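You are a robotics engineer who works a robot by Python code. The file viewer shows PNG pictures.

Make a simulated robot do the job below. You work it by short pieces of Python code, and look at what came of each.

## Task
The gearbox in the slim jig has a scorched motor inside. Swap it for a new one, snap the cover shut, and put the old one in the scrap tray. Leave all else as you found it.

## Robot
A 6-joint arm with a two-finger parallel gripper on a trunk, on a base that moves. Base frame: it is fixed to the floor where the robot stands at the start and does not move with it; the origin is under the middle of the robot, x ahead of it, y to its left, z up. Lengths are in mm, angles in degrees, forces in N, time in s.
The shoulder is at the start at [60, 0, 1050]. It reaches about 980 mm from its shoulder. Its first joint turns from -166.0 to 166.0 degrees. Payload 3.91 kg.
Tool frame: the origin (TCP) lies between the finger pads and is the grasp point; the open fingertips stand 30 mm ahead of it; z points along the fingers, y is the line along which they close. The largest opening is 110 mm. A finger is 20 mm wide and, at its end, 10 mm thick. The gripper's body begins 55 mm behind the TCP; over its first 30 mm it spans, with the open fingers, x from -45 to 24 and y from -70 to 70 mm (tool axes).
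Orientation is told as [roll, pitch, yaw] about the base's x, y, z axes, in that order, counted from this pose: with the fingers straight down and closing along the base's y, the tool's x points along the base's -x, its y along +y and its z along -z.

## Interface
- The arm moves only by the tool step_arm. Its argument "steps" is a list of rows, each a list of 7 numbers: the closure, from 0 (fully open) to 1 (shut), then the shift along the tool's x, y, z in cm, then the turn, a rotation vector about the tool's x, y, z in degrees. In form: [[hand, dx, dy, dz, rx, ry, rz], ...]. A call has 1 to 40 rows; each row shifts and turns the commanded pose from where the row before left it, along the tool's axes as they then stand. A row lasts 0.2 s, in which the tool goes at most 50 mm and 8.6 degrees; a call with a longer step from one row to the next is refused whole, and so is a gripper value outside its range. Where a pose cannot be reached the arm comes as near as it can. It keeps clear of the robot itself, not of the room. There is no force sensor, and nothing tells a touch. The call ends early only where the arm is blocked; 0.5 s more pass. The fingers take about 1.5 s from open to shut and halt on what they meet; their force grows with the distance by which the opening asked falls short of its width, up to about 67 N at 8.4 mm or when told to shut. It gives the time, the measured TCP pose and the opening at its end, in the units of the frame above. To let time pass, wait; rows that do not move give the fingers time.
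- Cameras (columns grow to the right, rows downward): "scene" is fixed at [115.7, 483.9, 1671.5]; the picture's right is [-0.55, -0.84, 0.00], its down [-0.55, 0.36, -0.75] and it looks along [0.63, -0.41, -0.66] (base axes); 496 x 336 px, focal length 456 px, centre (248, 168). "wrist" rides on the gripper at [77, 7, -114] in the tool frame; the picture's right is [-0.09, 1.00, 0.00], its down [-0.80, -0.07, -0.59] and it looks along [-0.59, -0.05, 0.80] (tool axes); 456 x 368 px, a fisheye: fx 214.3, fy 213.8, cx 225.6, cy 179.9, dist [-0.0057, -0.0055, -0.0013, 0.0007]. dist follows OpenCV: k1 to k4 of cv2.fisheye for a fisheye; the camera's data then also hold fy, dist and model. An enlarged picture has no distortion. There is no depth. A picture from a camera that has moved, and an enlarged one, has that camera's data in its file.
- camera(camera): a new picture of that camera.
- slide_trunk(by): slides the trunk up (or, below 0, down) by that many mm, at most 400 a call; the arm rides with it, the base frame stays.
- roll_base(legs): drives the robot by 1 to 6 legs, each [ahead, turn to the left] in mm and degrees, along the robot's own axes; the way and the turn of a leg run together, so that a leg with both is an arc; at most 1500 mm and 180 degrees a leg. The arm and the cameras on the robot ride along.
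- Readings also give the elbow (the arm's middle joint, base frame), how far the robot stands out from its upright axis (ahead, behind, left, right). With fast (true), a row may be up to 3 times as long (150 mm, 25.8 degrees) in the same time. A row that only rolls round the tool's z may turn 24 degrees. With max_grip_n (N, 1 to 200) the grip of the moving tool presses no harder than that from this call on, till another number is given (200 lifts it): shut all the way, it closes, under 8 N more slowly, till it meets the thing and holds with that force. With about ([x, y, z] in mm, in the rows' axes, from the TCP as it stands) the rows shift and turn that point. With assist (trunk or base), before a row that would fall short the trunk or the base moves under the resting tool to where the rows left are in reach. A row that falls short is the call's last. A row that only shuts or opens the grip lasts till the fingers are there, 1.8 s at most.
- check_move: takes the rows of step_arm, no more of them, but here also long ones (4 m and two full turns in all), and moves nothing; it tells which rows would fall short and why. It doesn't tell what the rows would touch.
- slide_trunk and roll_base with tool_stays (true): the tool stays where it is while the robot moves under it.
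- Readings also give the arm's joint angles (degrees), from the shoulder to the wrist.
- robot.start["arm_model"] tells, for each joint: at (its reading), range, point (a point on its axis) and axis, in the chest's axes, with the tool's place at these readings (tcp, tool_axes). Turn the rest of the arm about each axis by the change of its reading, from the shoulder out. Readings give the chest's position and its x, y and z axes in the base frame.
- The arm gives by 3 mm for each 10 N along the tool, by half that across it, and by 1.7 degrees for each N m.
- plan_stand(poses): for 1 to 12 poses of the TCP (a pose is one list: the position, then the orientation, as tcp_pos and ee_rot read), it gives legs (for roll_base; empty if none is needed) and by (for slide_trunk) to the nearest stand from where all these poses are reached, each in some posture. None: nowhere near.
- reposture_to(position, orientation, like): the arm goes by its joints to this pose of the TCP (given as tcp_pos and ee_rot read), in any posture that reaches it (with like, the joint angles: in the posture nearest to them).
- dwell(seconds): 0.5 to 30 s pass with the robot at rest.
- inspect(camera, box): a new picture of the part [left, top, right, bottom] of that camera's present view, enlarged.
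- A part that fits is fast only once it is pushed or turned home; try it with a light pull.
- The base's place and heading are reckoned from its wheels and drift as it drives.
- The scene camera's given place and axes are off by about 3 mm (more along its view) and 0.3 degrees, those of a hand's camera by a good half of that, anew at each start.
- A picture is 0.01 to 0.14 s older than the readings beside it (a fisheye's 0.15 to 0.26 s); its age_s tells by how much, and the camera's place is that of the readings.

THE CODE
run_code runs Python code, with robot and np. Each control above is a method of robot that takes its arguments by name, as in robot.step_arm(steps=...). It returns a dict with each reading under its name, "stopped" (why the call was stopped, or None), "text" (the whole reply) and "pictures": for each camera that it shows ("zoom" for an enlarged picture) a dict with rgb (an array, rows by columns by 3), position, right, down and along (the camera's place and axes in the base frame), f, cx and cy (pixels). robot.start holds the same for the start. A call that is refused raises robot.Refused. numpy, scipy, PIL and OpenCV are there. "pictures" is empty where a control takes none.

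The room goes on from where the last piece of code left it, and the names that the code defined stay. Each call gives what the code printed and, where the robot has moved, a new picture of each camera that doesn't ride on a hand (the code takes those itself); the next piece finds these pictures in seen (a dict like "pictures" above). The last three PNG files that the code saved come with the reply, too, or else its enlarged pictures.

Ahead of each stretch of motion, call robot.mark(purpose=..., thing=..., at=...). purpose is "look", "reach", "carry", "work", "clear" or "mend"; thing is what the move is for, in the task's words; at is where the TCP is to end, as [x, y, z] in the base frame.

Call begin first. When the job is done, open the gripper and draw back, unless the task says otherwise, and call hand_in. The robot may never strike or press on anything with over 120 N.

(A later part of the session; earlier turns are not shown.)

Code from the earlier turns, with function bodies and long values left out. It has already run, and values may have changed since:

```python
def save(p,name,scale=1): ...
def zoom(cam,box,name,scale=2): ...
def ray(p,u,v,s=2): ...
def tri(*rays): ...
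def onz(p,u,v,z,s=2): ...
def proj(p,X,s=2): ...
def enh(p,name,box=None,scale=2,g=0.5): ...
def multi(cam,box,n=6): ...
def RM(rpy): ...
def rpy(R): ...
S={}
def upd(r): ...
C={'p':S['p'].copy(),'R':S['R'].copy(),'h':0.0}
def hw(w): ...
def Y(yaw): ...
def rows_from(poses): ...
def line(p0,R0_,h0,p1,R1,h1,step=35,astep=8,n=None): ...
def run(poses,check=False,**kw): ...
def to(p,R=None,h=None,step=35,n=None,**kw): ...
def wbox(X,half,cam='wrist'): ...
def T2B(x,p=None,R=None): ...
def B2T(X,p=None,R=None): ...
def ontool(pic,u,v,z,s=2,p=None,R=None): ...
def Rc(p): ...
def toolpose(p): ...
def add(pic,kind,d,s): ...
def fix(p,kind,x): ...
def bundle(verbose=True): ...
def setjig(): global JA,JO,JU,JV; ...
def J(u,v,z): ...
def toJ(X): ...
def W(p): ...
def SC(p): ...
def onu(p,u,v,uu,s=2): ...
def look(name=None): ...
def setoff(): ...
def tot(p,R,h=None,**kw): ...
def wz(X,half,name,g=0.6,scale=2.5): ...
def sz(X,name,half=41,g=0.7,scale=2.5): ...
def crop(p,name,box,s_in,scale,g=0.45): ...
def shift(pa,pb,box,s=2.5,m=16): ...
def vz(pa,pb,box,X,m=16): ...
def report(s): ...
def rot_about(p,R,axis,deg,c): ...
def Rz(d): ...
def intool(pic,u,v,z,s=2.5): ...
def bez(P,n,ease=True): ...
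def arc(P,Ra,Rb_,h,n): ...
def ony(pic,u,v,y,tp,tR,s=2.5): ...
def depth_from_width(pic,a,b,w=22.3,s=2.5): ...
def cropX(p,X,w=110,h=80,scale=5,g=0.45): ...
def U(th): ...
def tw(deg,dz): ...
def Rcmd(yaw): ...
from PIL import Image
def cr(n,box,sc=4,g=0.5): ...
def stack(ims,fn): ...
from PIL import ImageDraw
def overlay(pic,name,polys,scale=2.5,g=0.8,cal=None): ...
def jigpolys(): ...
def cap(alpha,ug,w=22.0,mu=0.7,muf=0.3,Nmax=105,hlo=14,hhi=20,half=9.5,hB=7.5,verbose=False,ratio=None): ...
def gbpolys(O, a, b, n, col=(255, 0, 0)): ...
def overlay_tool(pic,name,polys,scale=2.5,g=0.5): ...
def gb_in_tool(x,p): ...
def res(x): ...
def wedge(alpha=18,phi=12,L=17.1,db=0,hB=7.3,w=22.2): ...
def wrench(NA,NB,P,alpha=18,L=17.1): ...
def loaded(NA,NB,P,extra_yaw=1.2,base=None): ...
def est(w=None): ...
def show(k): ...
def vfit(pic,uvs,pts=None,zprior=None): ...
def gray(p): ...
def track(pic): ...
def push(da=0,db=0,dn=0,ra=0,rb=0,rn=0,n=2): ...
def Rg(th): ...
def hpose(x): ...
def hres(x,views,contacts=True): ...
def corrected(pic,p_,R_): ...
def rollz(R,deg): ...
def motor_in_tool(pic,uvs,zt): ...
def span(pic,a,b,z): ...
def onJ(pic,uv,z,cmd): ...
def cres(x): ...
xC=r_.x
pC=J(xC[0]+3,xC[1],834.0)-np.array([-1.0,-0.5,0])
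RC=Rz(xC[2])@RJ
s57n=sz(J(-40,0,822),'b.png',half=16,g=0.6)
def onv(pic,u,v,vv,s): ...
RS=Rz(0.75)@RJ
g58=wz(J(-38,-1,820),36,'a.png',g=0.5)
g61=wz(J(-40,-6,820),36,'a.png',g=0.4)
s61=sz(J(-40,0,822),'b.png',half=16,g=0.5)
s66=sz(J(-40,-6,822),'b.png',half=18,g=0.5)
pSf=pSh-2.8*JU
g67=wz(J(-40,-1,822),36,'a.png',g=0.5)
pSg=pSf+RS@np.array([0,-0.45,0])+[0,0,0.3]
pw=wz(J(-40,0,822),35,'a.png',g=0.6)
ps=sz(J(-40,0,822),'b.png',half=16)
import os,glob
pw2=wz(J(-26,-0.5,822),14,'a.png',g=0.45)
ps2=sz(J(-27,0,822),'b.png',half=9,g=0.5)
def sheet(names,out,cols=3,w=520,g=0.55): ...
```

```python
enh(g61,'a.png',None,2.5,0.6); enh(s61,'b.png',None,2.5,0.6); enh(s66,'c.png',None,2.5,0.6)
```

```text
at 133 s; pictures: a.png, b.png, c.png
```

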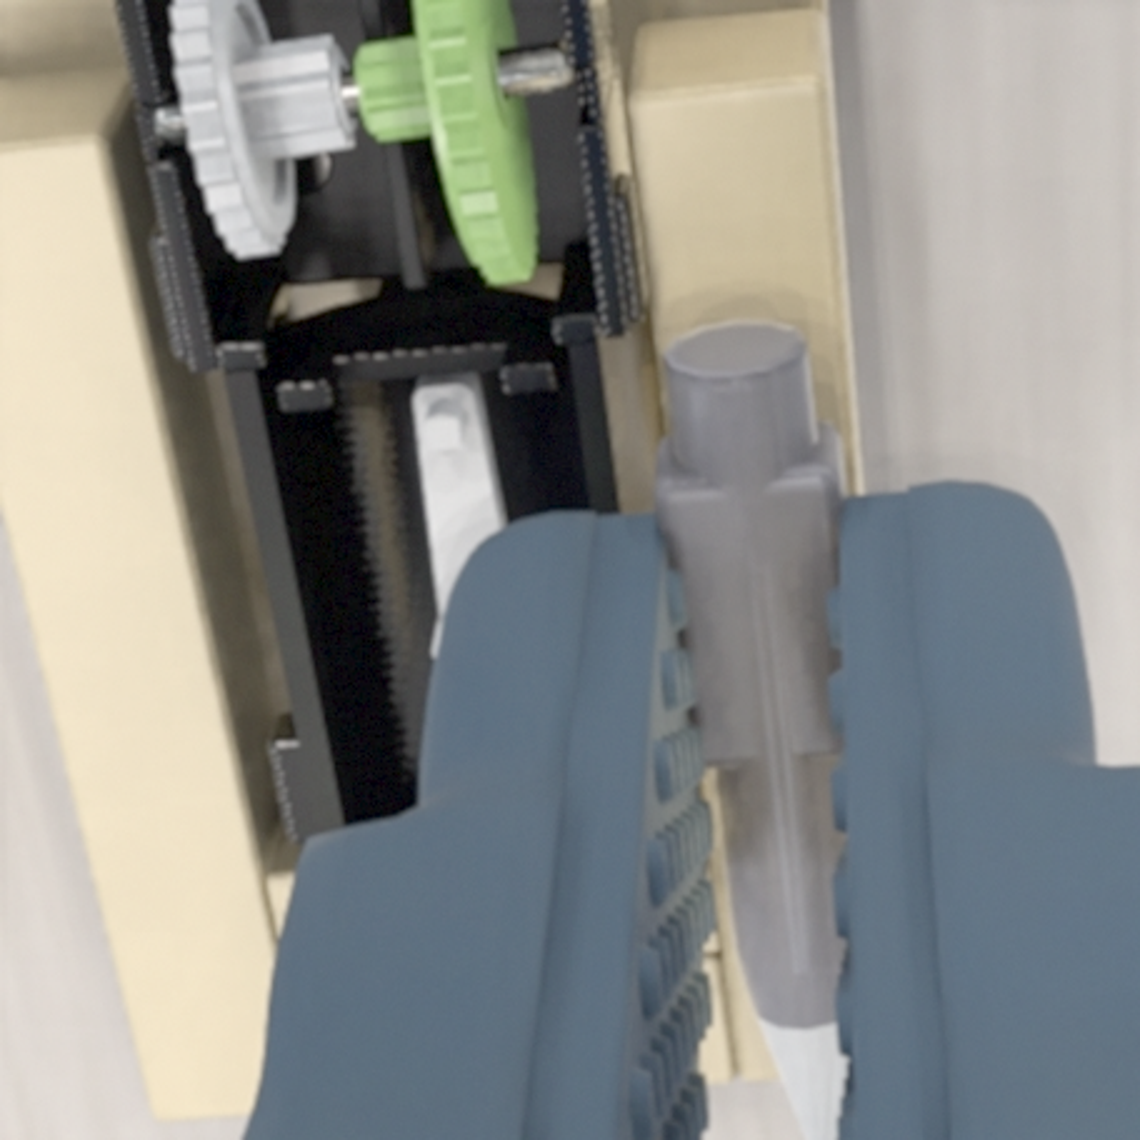

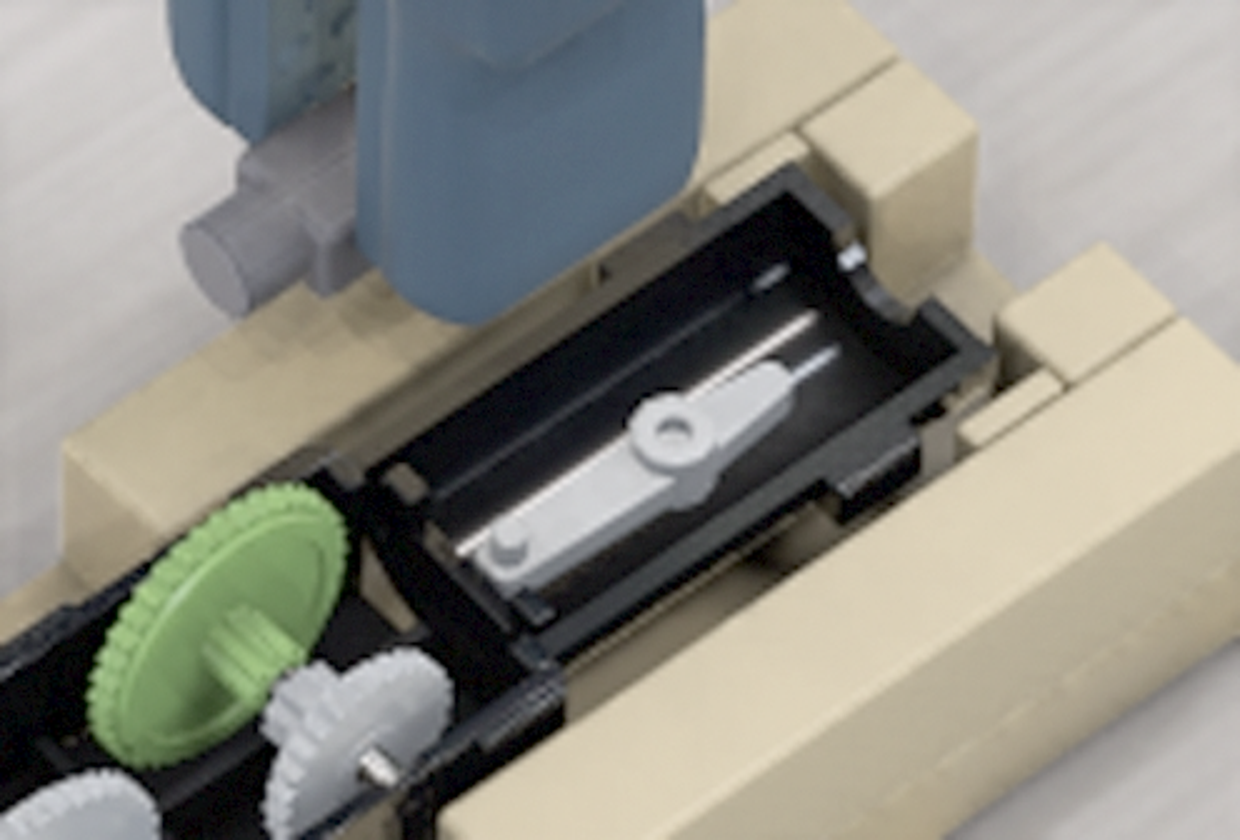

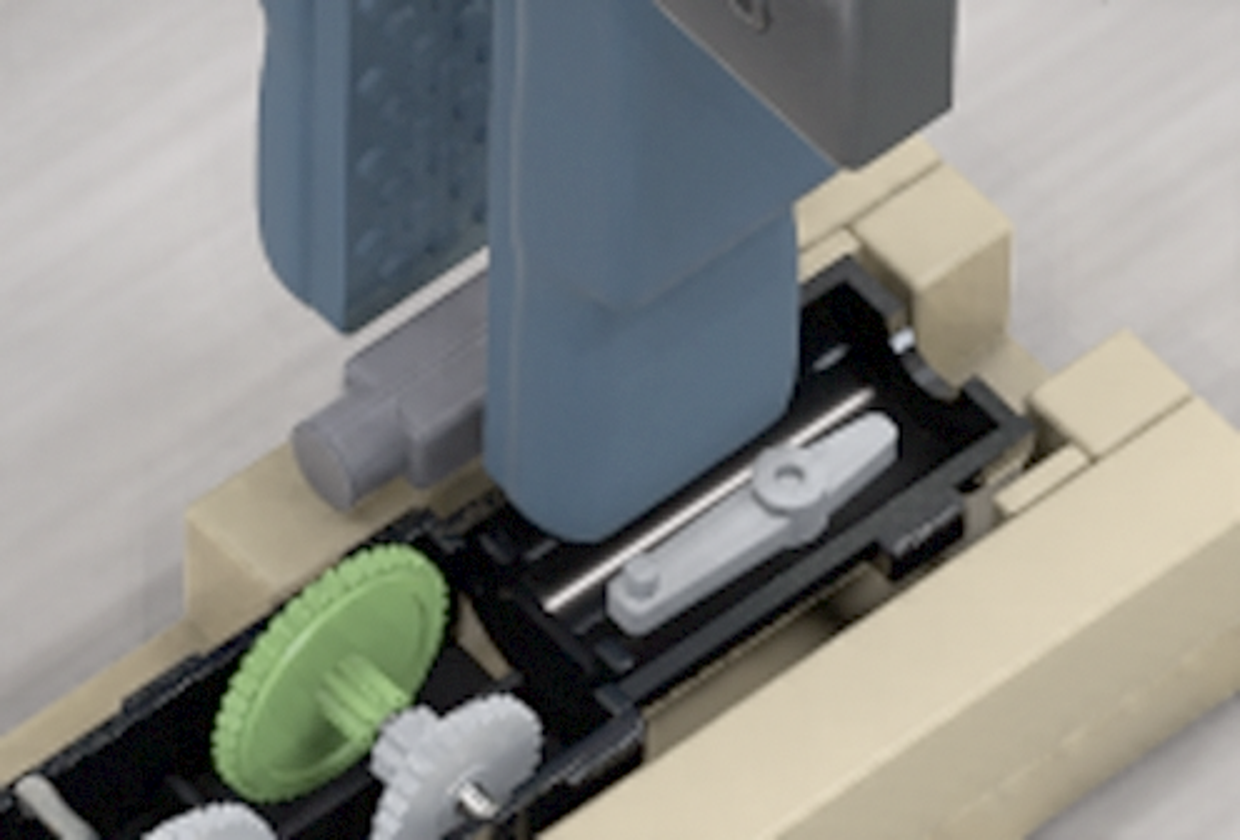

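```python
def T(gp,guv,sp_,suv):
    x,e=tri(ray(W(gp),*guv,2.5),ray(SC(sp_),*suv,2.5)); return np.round(toJ(x),2),e
print('peg',T(g61,(443,428),s61,(508,540)))
print('near tab',T(g61,(305,395),s61,(532,607)))
print('far tab',T(g61,(528,377),s61,(404,483)))
print('post near',T(g61,(243,353),s61,(535,650)))
print('post far',T(g61,(574,327),s61,(343,472)))
print('rib far end',T(g61,(500,355),s61,(437,535)))
print('--- now')
print('near tab',T(pw2,(360,600),ps2,(692,510)))
print('far tab',T(pw2,(665,570),ps2,(550,375)))
print('stub c',T(pw2,(490,533),ps2,(590,443)))
print('block rear near top',T(pw2,(398,712),ps2,(702,405)))
print('block rear far top',T(pw2,(612,690),ps2,(622,322)))
print('block front far top',T(pw2,(645,1030),ps2,(815,208)))
```

```text
peg (array([-30.14,  -1.18, 817.75]), [0.72, 0.72])
near tab (array([-26.57,   5.28, 820.65]), [0.7, 0.7])
far tab (array([-26.34,  -6.51, 821.02]), [0.73, 0.73])
post near (array([-24.21,   8.07, 820.97]), [0.44, 0.44])
post far (array([-23.77,  -9.26, 821.34]), [0.68, 0.68])
rib far end (array([-27.05,  -4.61, 816.9 ]), [0.36, 0.36])
--- now
near tab (array([-25.91,   6.41, 822.81]), [0.67, 0.67])
far tab (array([-25.1 ,  -5.35, 824.14]), [0.72, 0.72])
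stub c (array([-22.59,   1.03, 826.14]), [0.55, 0.55])
block rear near top (array([-27.75,   4.91, 829.52]), [0.66, 0.66])
block rear far top (array([-28.17,  -3.04, 828.6 ]), [0.42, 0.42])
block front far top (array([-42.85,  -3.19, 827.3 ]), [0.45, 0.45])
at 133 s; pictures: none, as the robot has not moved
```

```python
enh(g58,'a.png',None,2.5,0.5); enh(s57n,'b.png',None,2.5,0.5); enh(ps,'c.png',None,2.5,0.5)
```

```text
at 133 s; pictures: a.png, b.png, c.png
```

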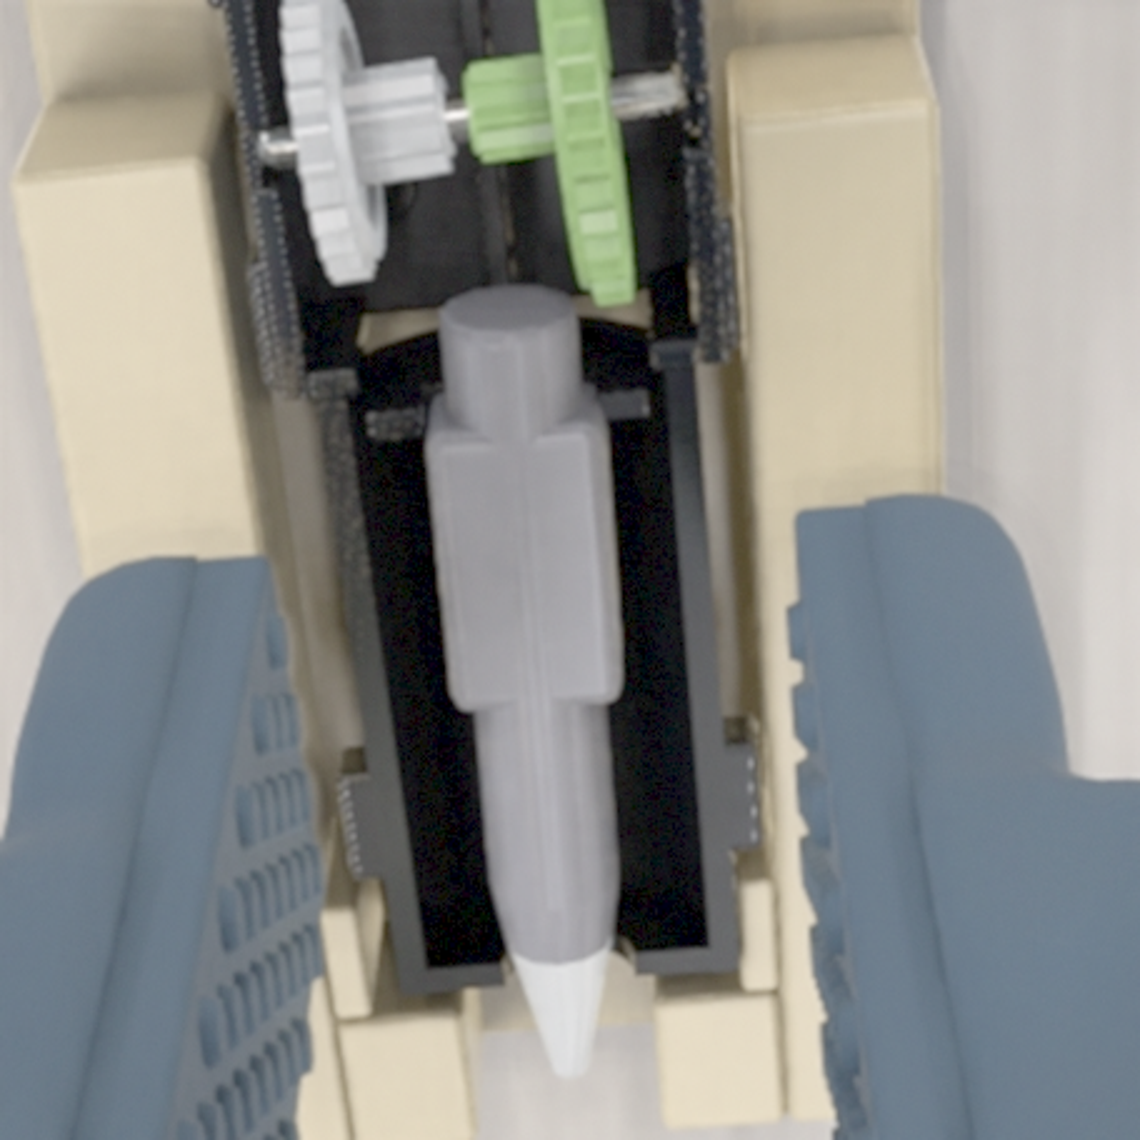

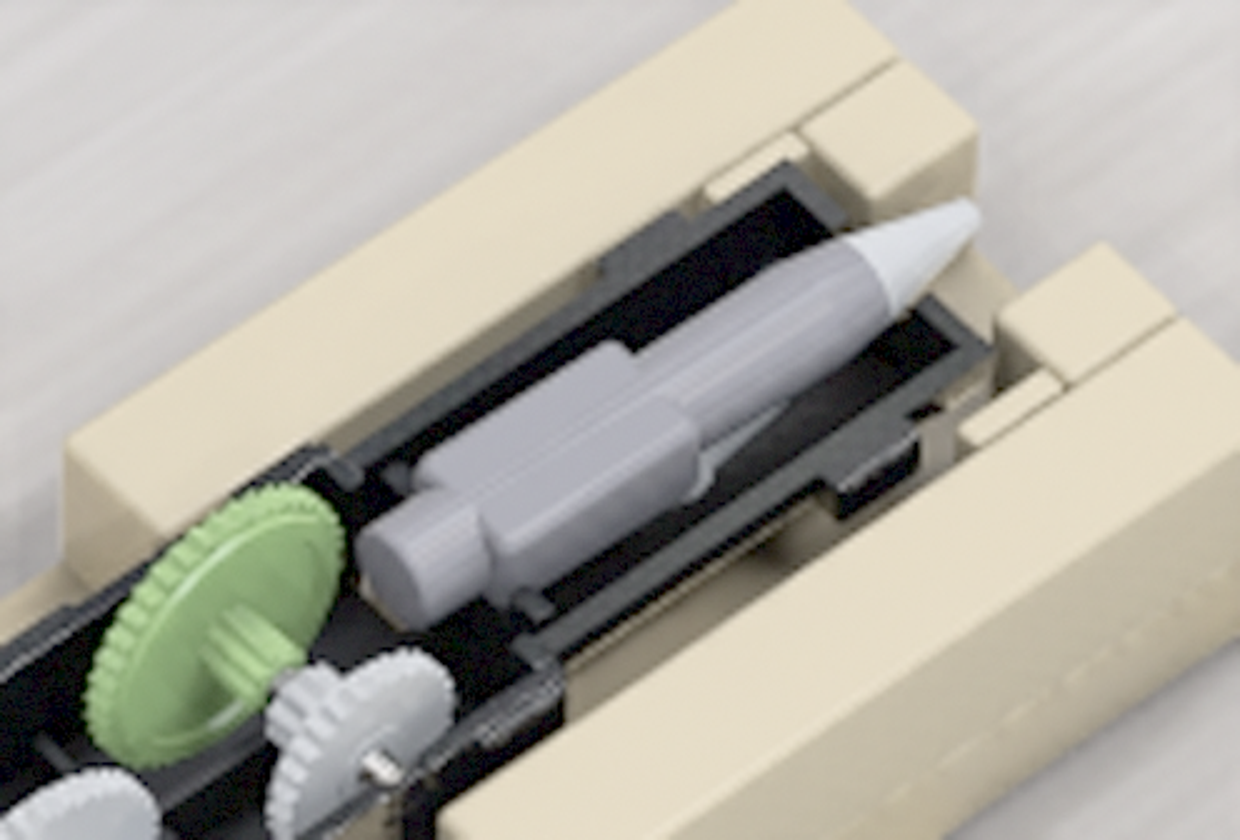

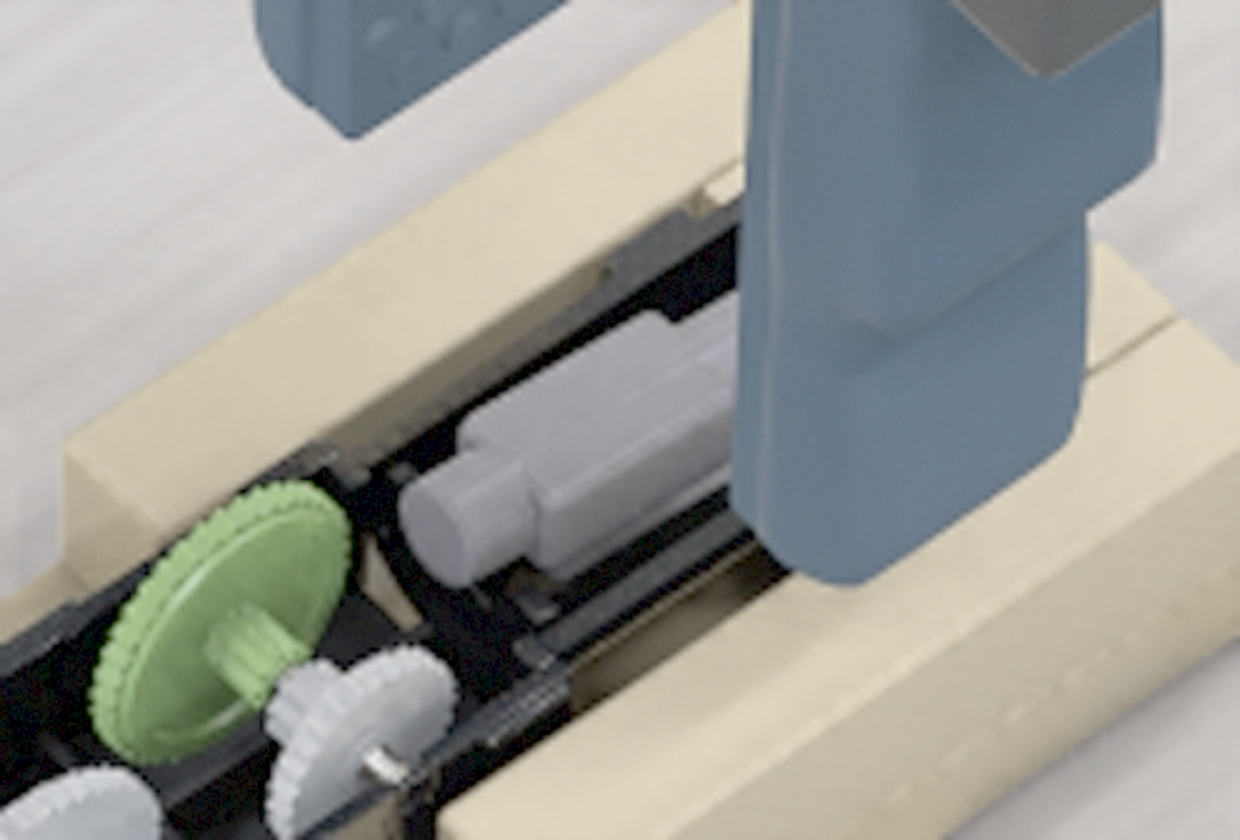

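```python
# same scene rays for static points
stat_s={'ntab':(532,605),'ftab':(402,479),'npost':(535,650),'fpost':(345,473),'nfront':(993,350),'ffront':(790,163)}
g_seat={'ntab':(393,424),'ftab':(625,404),'npost':(333,381),'fpost':(674,352),'nfront':(402,992),'ffront':(738,970)}
g_now={'ntab':(392,350),'ftab':(627,329),'npost':(331,308),'fpost':(680,277),'nfront':(397,944),'ffront':(745,919)}
for k in stat_s: print(k,T(g58,g_seat[k],s57n,stat_s[k]),T(pw,g_now[k],s57n,stat_s[k]))
print('stub',T(g58,(507,310),s57n,(392,583)),T(pw,(492,302),ps,(435,533)))
print('blk rear near',T(g58,(436,447),s57n,(497,545)),T(pw,(422,440),ps,(543,497)))
print('blk rear far',T(g58,(598,430),s57n,(417,462)),T(pw,(588,423),ps,(465,418)))
print('blk front far',T(g58,(612,695),s57n,(612,341)),T(pw,(610,688),ps,(655,311)))
```

```text
ntab (array([-26.22,   5.92, 821.96]), [0.9, 0.9]) (array([-25.67,   6.43, 822.77]), [0.77, 0.77])
ftab (array([-25.93,  -6.01, 822.37]), [0.89, 0.89]) (array([-25.24,  -5.3 , 823.48]), [0.78, 0.78])
npost (array([-23.9 ,   8.71, 822.1 ]), [0.67, 0.67]) (array([-23.42,   9.2 , 822.91]), [0.6, 0.6])
fpost (array([-23.59,  -8.67, 822.08]), [0.82, 0.82]) (array([-23.05,  -8.08, 823.01]), [0.75, 0.75])
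nfront (array([-59.6 ,   9.39, 823.32]), [0.81, 0.81]) (array([-59.  ,   9.99, 824.25]), [0.71, 0.71])
ffront (array([-59.77,  -9.72, 822.8 ]), [0.93, 0.93]) (array([-59.32,  -9.28, 823.39]), [0.81, 0.81])
stub (array([-20.66,  -0.51, 822.08]), [0.91, 0.91]) (array([-22.32,   1.05, 826.84]), [0.59, 0.59])
blk rear near (array([-25.7 ,   3.47, 826.  ]), [1.15, 1.15]) (array([-27.56,   4.89, 830.06]), [0.67, 0.67])
blk rear far (array([-25.94,  -4.63, 825.43]), [0.9, 0.9]) (array([-27.93,  -3.1 , 829.16]), [0.47, 0.47])
blk front far (array([-40.64,  -4.13, 825.78]), [0.74, 0.74]) (array([-42.87,  -3.05, 827.66]), [0.48, 0.48])
at 133 s; pictures: none, as the robot has not moved
```

```python
print(pSf,pSg,C['p'])
pN=pSf+RS[:,1]*0.5; pN[2]=852.0
robot.mark(purpose='mend',thing='output shaft of the gearbox',at=[float(x) for x in pN])
run(line(C['p'],RS,C['h'],pN,RS,hw(18),n=2)+[(pN,RS,hw(18))]*2)
w69=look(); g69=wz(J(-40,0,822),25,'a.png',g=0.5); s69=sz(J(-40,0,822),'b.png',half=16,g=0.5)
enh(g67,'c.png',None,2.5,0.5)
```

```text
[654.73  93.01 850.9 ] [654.29  92.96 851.2 ] [654.29  92.96 867.2 ]
t 133.8 tcp [654.1, 93.2, 851.3] rot [-0.1, 0.0, -83.5] w 17.6 stopped None
   cmd [655.23  93.06 852.  ] [ -0.02   0.31 -83.56] err [-1.13  0.14 -0.7 ]
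   true J [-39.92  -1.63 852.78] rpy [ -0.18   0.1  -83.4 ] off [-0.57  0.73  0.78]
at 134 s; pictures: scene, a.png, b.png, c.png
```

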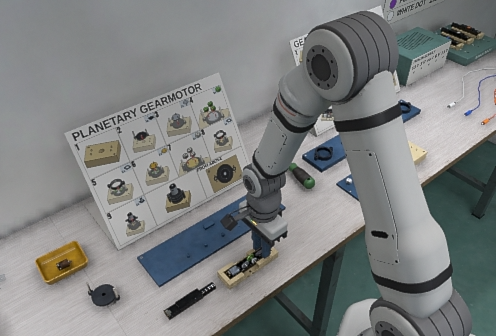

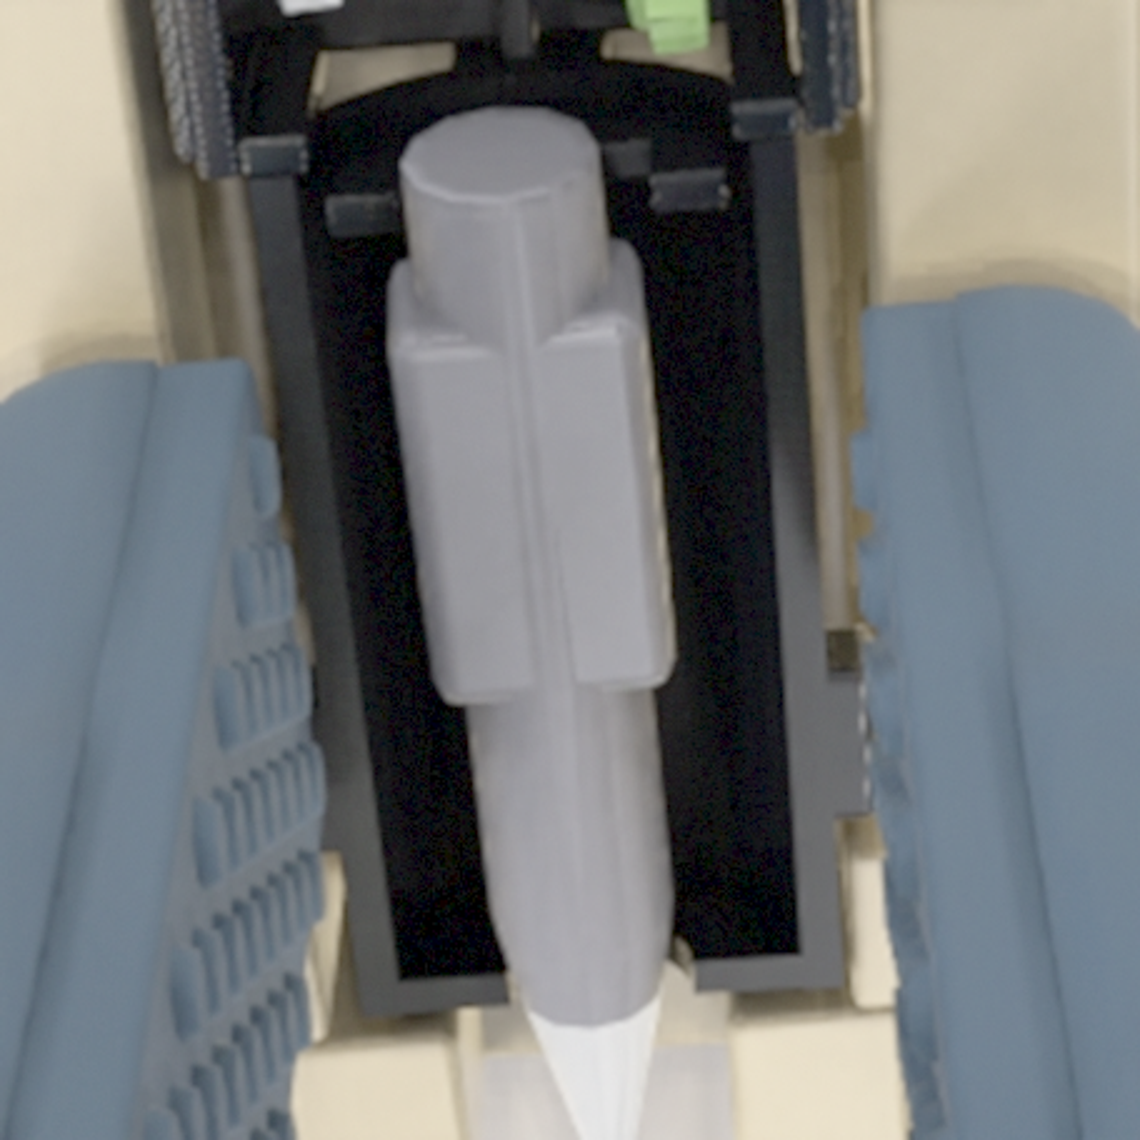

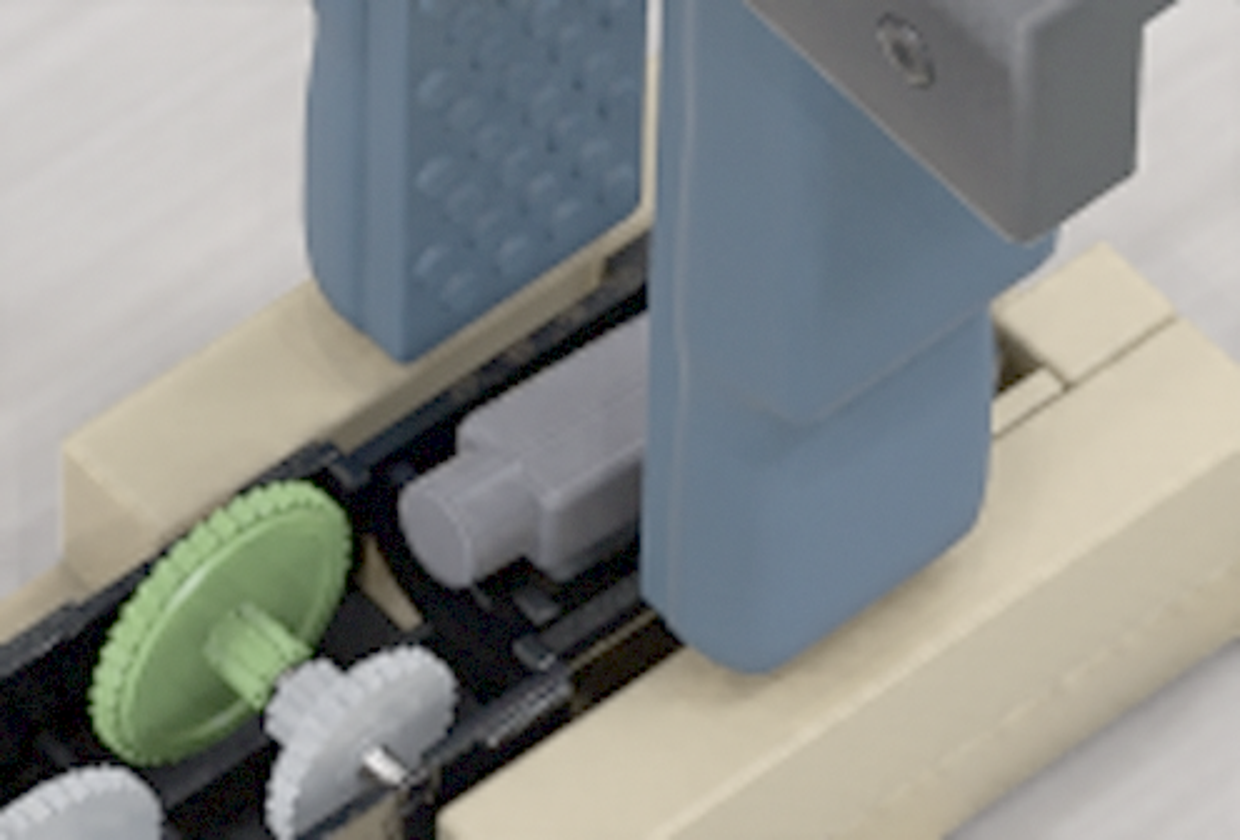

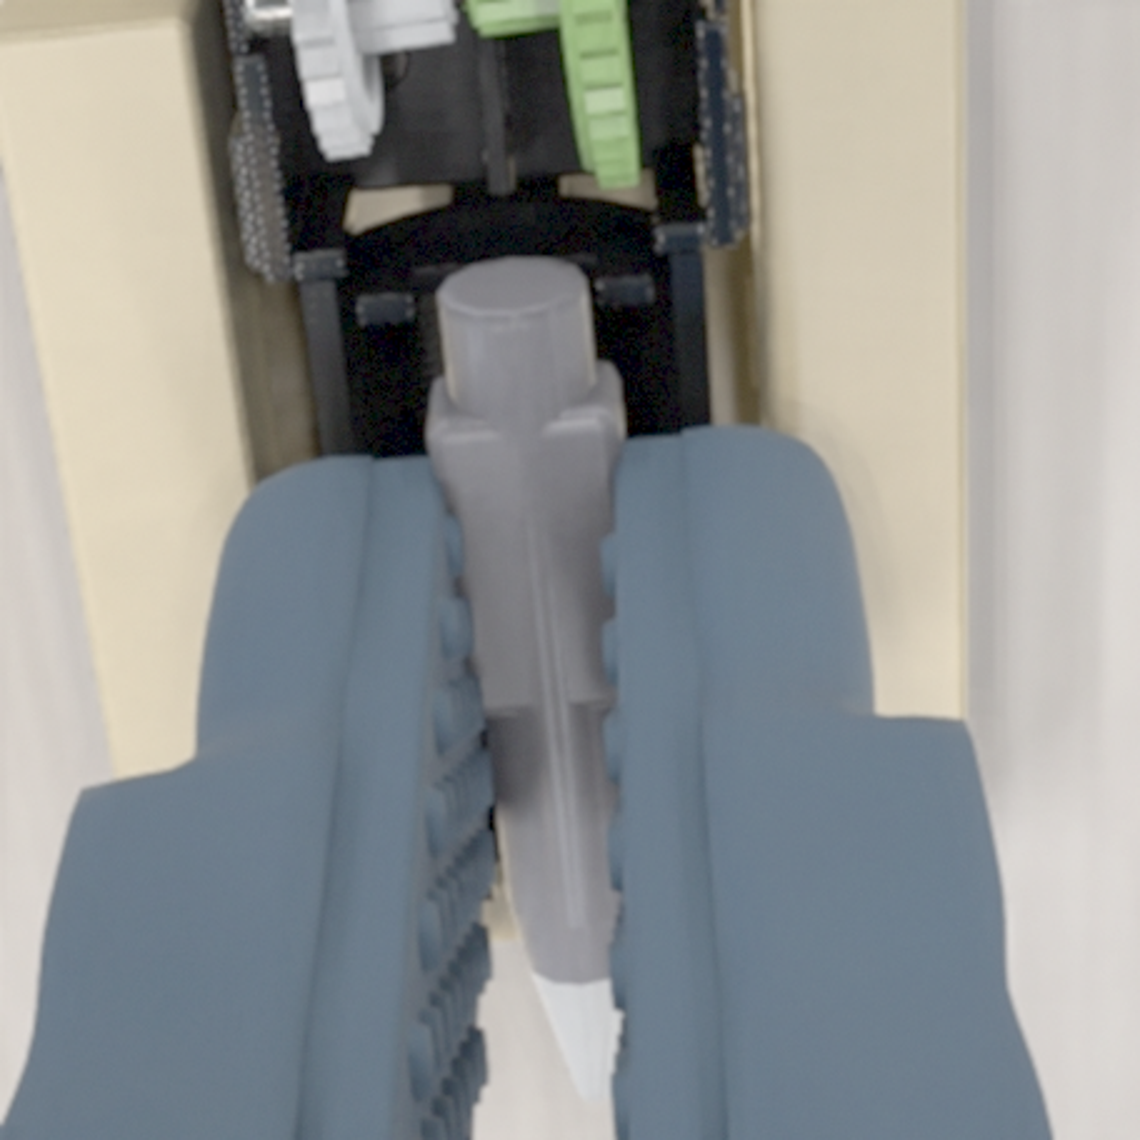

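```python
def IT(pic,uv,z): return np.round(intool(pic,uv[0],uv[1],z),2)
for nm,a,b,z in [('fingers',(247,360),(863,313),30),('posts',(273,155),(765,120),31.2),('tabs',(360,215),(689,190),31.5),('front',(362,1015),(843,988),31.7),('stub',(399,170),(601,150),28),('blockrear',(390,355),(648,335),26.5),('blockfront',(436,690),(675,665),28.5)]:
    A,B=IT(g69,a,z),IT(g69,b,z); print(nm,A,B,'mid',(A+B)/2)
A,B=IT(g67,(437,292),29),IT(g67,(589,278),29); print('g67 stub',A,B,(A+B)/2)
A,B=IT(g67,(430,457),30),IT(g67,(625,438),30); print('g67 fingers',A,B,(A+B)/2)
```

```text
fingers [  9.62 -11.24  30.  ] [ 9.53 11.   30.  ] mid [ 9.57 -0.12 30.  ]
posts [16.75 -9.4  31.2 ] [16.54  7.98 31.2 ] mid [16.64 -0.71 31.2 ]
tabs [14.14 -6.65 31.5 ] [14.06  5.12 31.5 ] mid [14.1  -0.77 31.5 ]
front [-20.05 -10.83  31.7 ] [-20.41   8.66  31.7 ] mid [-20.23  -1.08  31.7 ]
stub [17.13 -4.74 28.  ] [17.25  2.29 28.  ] mid [17.19 -1.23 28.  ]
blockrear [10.97 -5.72 26.5 ] [10.95  3.38 26.5 ] mid [10.96 -1.17 26.5 ]
blockfront [-3.61 -5.82 28.5 ] [-3.32  3.21 28.5 ] mid [-3.46 -1.31 28.5 ]
g67 stub [18.24 -3.42 29.  ] [18.3   3.54 29.  ] [18.27  0.06 29.  ]
g67 fingers [ 9.74 -4.76 30.  ] [ 9.91  4.53 30.  ] [ 9.82 -0.11 30.  ]
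at 134 s; pictures: none, as the robot has not moved
```

```python
upd(robot.dwell(seconds=0.5))
g69=wz(J(-40,0,822),25,'a.png',g=0.5); print(g69.get('age_s'))
```

```text
t 134.3 tcp [654.4, 93.3, 851.1] rot [-0.1, 0.0, -83.4] w 17.6 stopped None
0.156
at 134 s; pictures: scene, a.png
```

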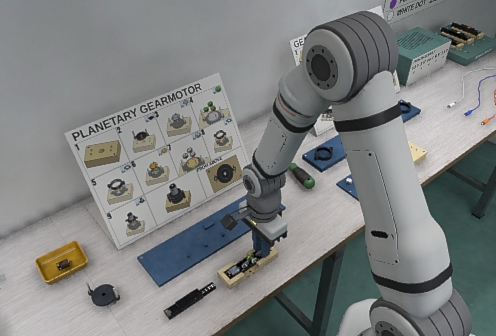

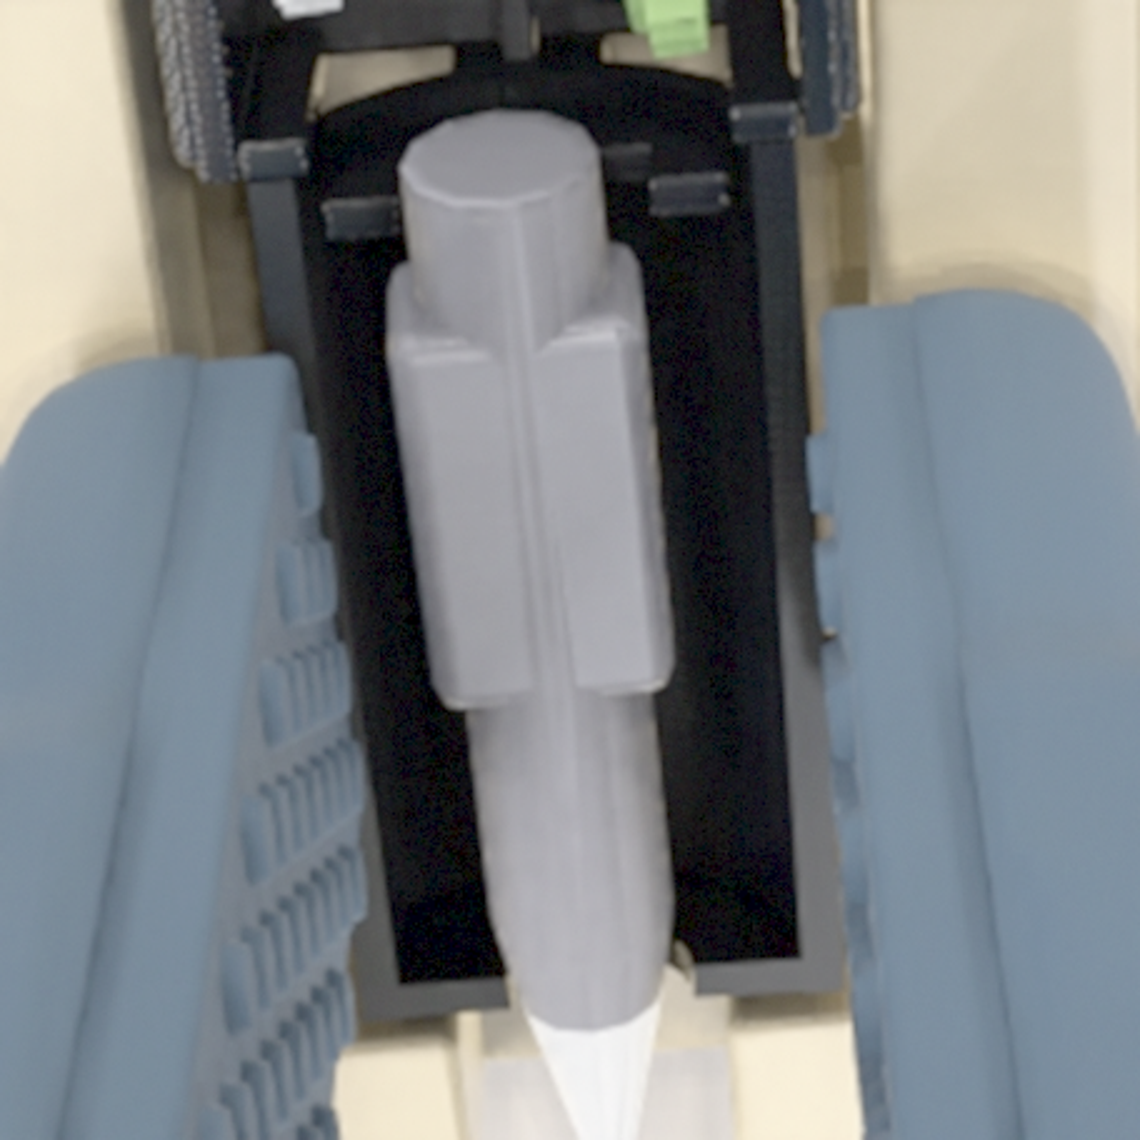

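```python
robot.mark(purpose='mend',thing='output shaft of the gearbox',at=[float(x) for x in pN])
run([(pN,RS,hw(10.2))]*3,max_grip_n=9)
upd(robot.dwell(seconds=0.5))
g70=wz(J(-40,0,822),25,'a.png',g=0.5); s70=sz(J(-40,0,822),'b.png',half=16,g=0.5)
```

```text
t 136.0 tcp [654.5, 93.5, 851.3] rot [-0.2, -0.1, -83.4] w 10.4 stopped None
   cmd [655.23  93.06 852.  ] [ -0.02   0.31 -83.56] err [-0.73  0.44 -0.7 ]
t 136.5 tcp [654.6, 93.5, 851.4] rot [-0.2, -0.1, -83.4] w 10.4 stopped None
at 137 s; pictures: scene, a.png, b.png
```

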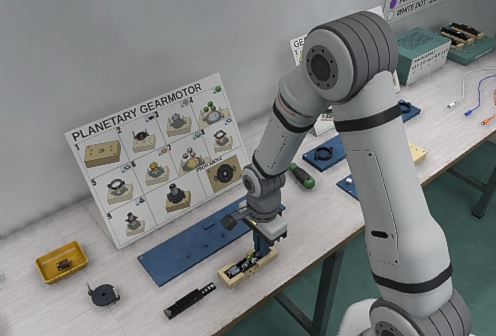

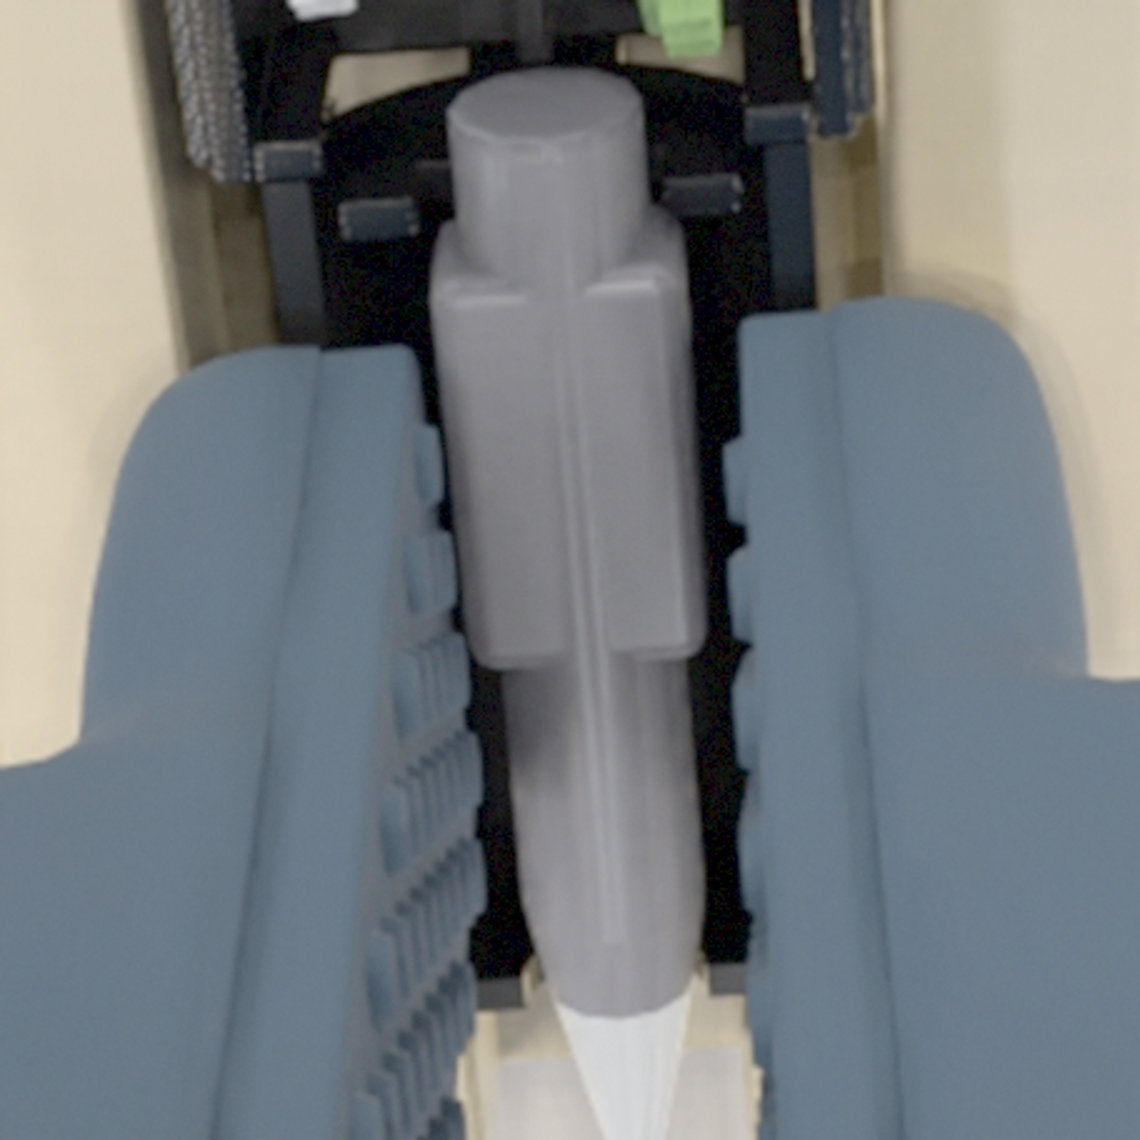

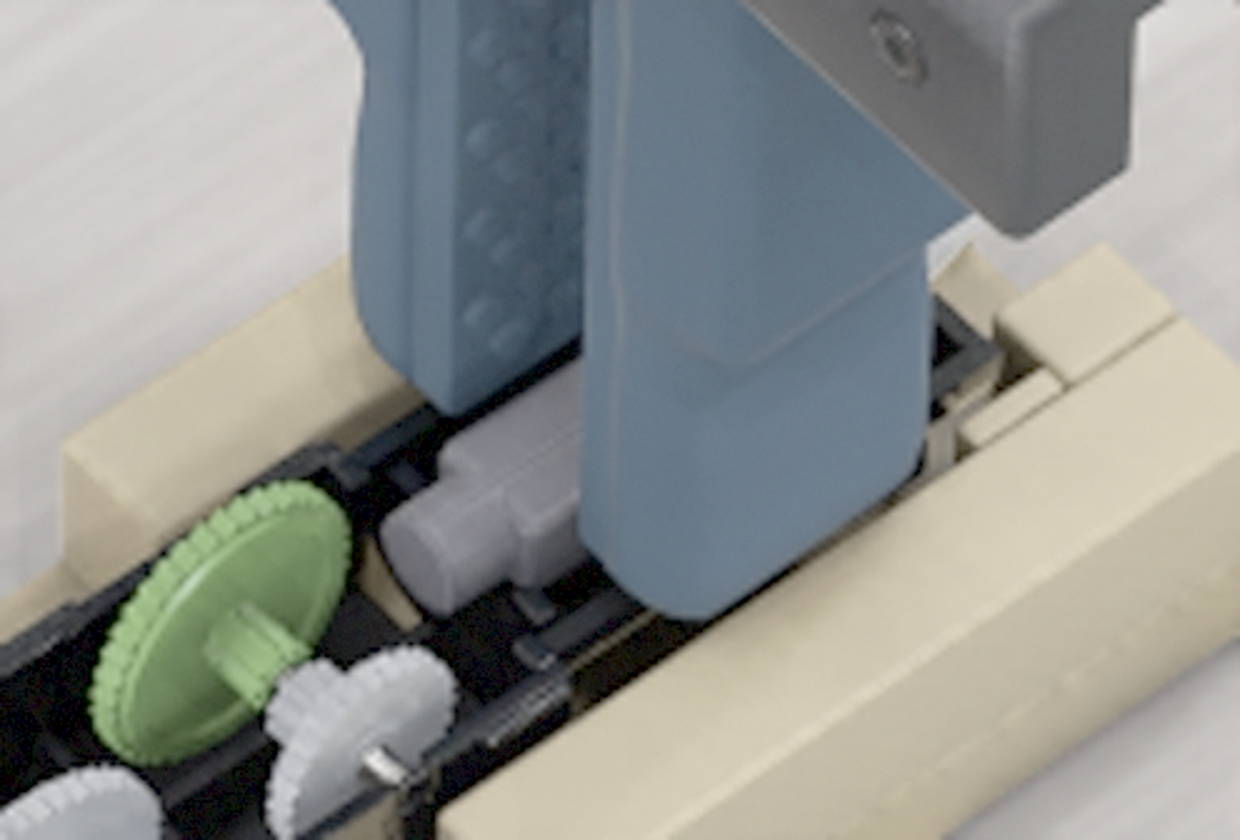

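```python
g_now={'ntab':(379,219),'ftab':(702,195),'npost':(288,160),'fpost':(777,123)}
offs=[]
for k in g_now:
    a=T(g58,g_seat[k],s57n,stat_s[k])[0]; b=T(g70,g_now[k],s57n,stat_s[k])[0]; offs.append(b-a); print(k,b,b-a)
off=np.mean(offs,0)
print('stub',T(g70,(546,104),s70,(416,564))[0]-T(g58,(507,310),s57n,(392,583))[0]-off)
print('blk rear near',T(g70,(443,298),s70,(523,530))[0]-T(g58,(436,447),s57n,(497,545))[0]-off)
print('blk rear far',T(g70,(672,284),s70,(441,447))[0]-T(g58,(598,430),s57n,(417,462))[0]-off)
```

```text
ntab [-26.22   5.   820.25] [ 0.   -0.92 -1.71]
ftab [-25.71  -6.67 821.16] [ 0.22 -0.66 -1.21]
npost [-23.78   7.96 820.71] [ 0.12 -0.75 -1.39]
fpost [-23.48  -9.47 820.68] [ 0.11 -0.8  -1.4 ]
stub [-1.71 -0.09  0.21]
blk rear near [-1.93 -0.05 -0.36]
blk rear far [-1.94 -0.05 -0.14]
at 137 s; pictures: none, as the robot has not moved
```

```python
print(pC,rpy(RC),xC)
pH=pC+np.array([0,0,14.])
robot.mark(purpose='reach',thing='cover of the gearbox',at=[float(x) for x in pC])
p0=C['p'].copy(); p1=p0+np.array([0,0,16.])
poses=[(p0+np.array([0,0,3.]),RS,hw(24)),(p1,RS,hw(34))]+arc([p1,p1+np.array([0,0,25.]),np.r_[pC[:2],905.],pH],RS,RC,hw(34),7)+[(pH,RC,hw(34))]
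print(np.round([toJ(p[0]) for p in poses],1))
run(poses)
upd(robot.dwell(seconds=0.5))
w71=look(); g71=wz(J(152.4+5,-8.5,812),75,'a.png',g=0.55); s71=sz(J(-20,0,822),'b.png',half=24,g=0.55)
s71c=sz(J(152,-8.5,808),'c.png',half=36,g=0.55)
```

```text
[642.71 289.27 834.  ] [ -0.02   0.31 -84.98] [152.36  -8.49  -0.68]
[[-40.7  -2.1 855. ]
 [-40.7  -2.1 868. ]
 [-25.5  -2.7 879.4]
 [  4.6  -3.8 885.9]
 [ 42.6  -5.3 888.7]
 [ 83.4  -6.8 887.2]
 [120.9  -8.2 880.1]
 [147.8  -9.2 865.8]
 [155.8  -9.5 848. ]
 [155.8  -9.5 848. ]]
t 138.9 tcp [641.7, 289.5, 847.9] rot [-0.2, 0.1, -85.0] w 34.2 stopped None
   cmd [642.71 289.27 848.  ] [ -0.02   0.31 -84.98] err [-1.01  0.23 -0.1 ]
t 139.4 tcp [641.8, 289.3, 847.9] rot [-0.2, 0.1, -85.0] w 34.2 stopped None
   true J [156.64  -9.98 848.81] rpy [ -0.23   0.31 -85.01] off [0.35 0.92 0.81]
at 139 s; pictures: scene, a.png, b.png, c.png
```

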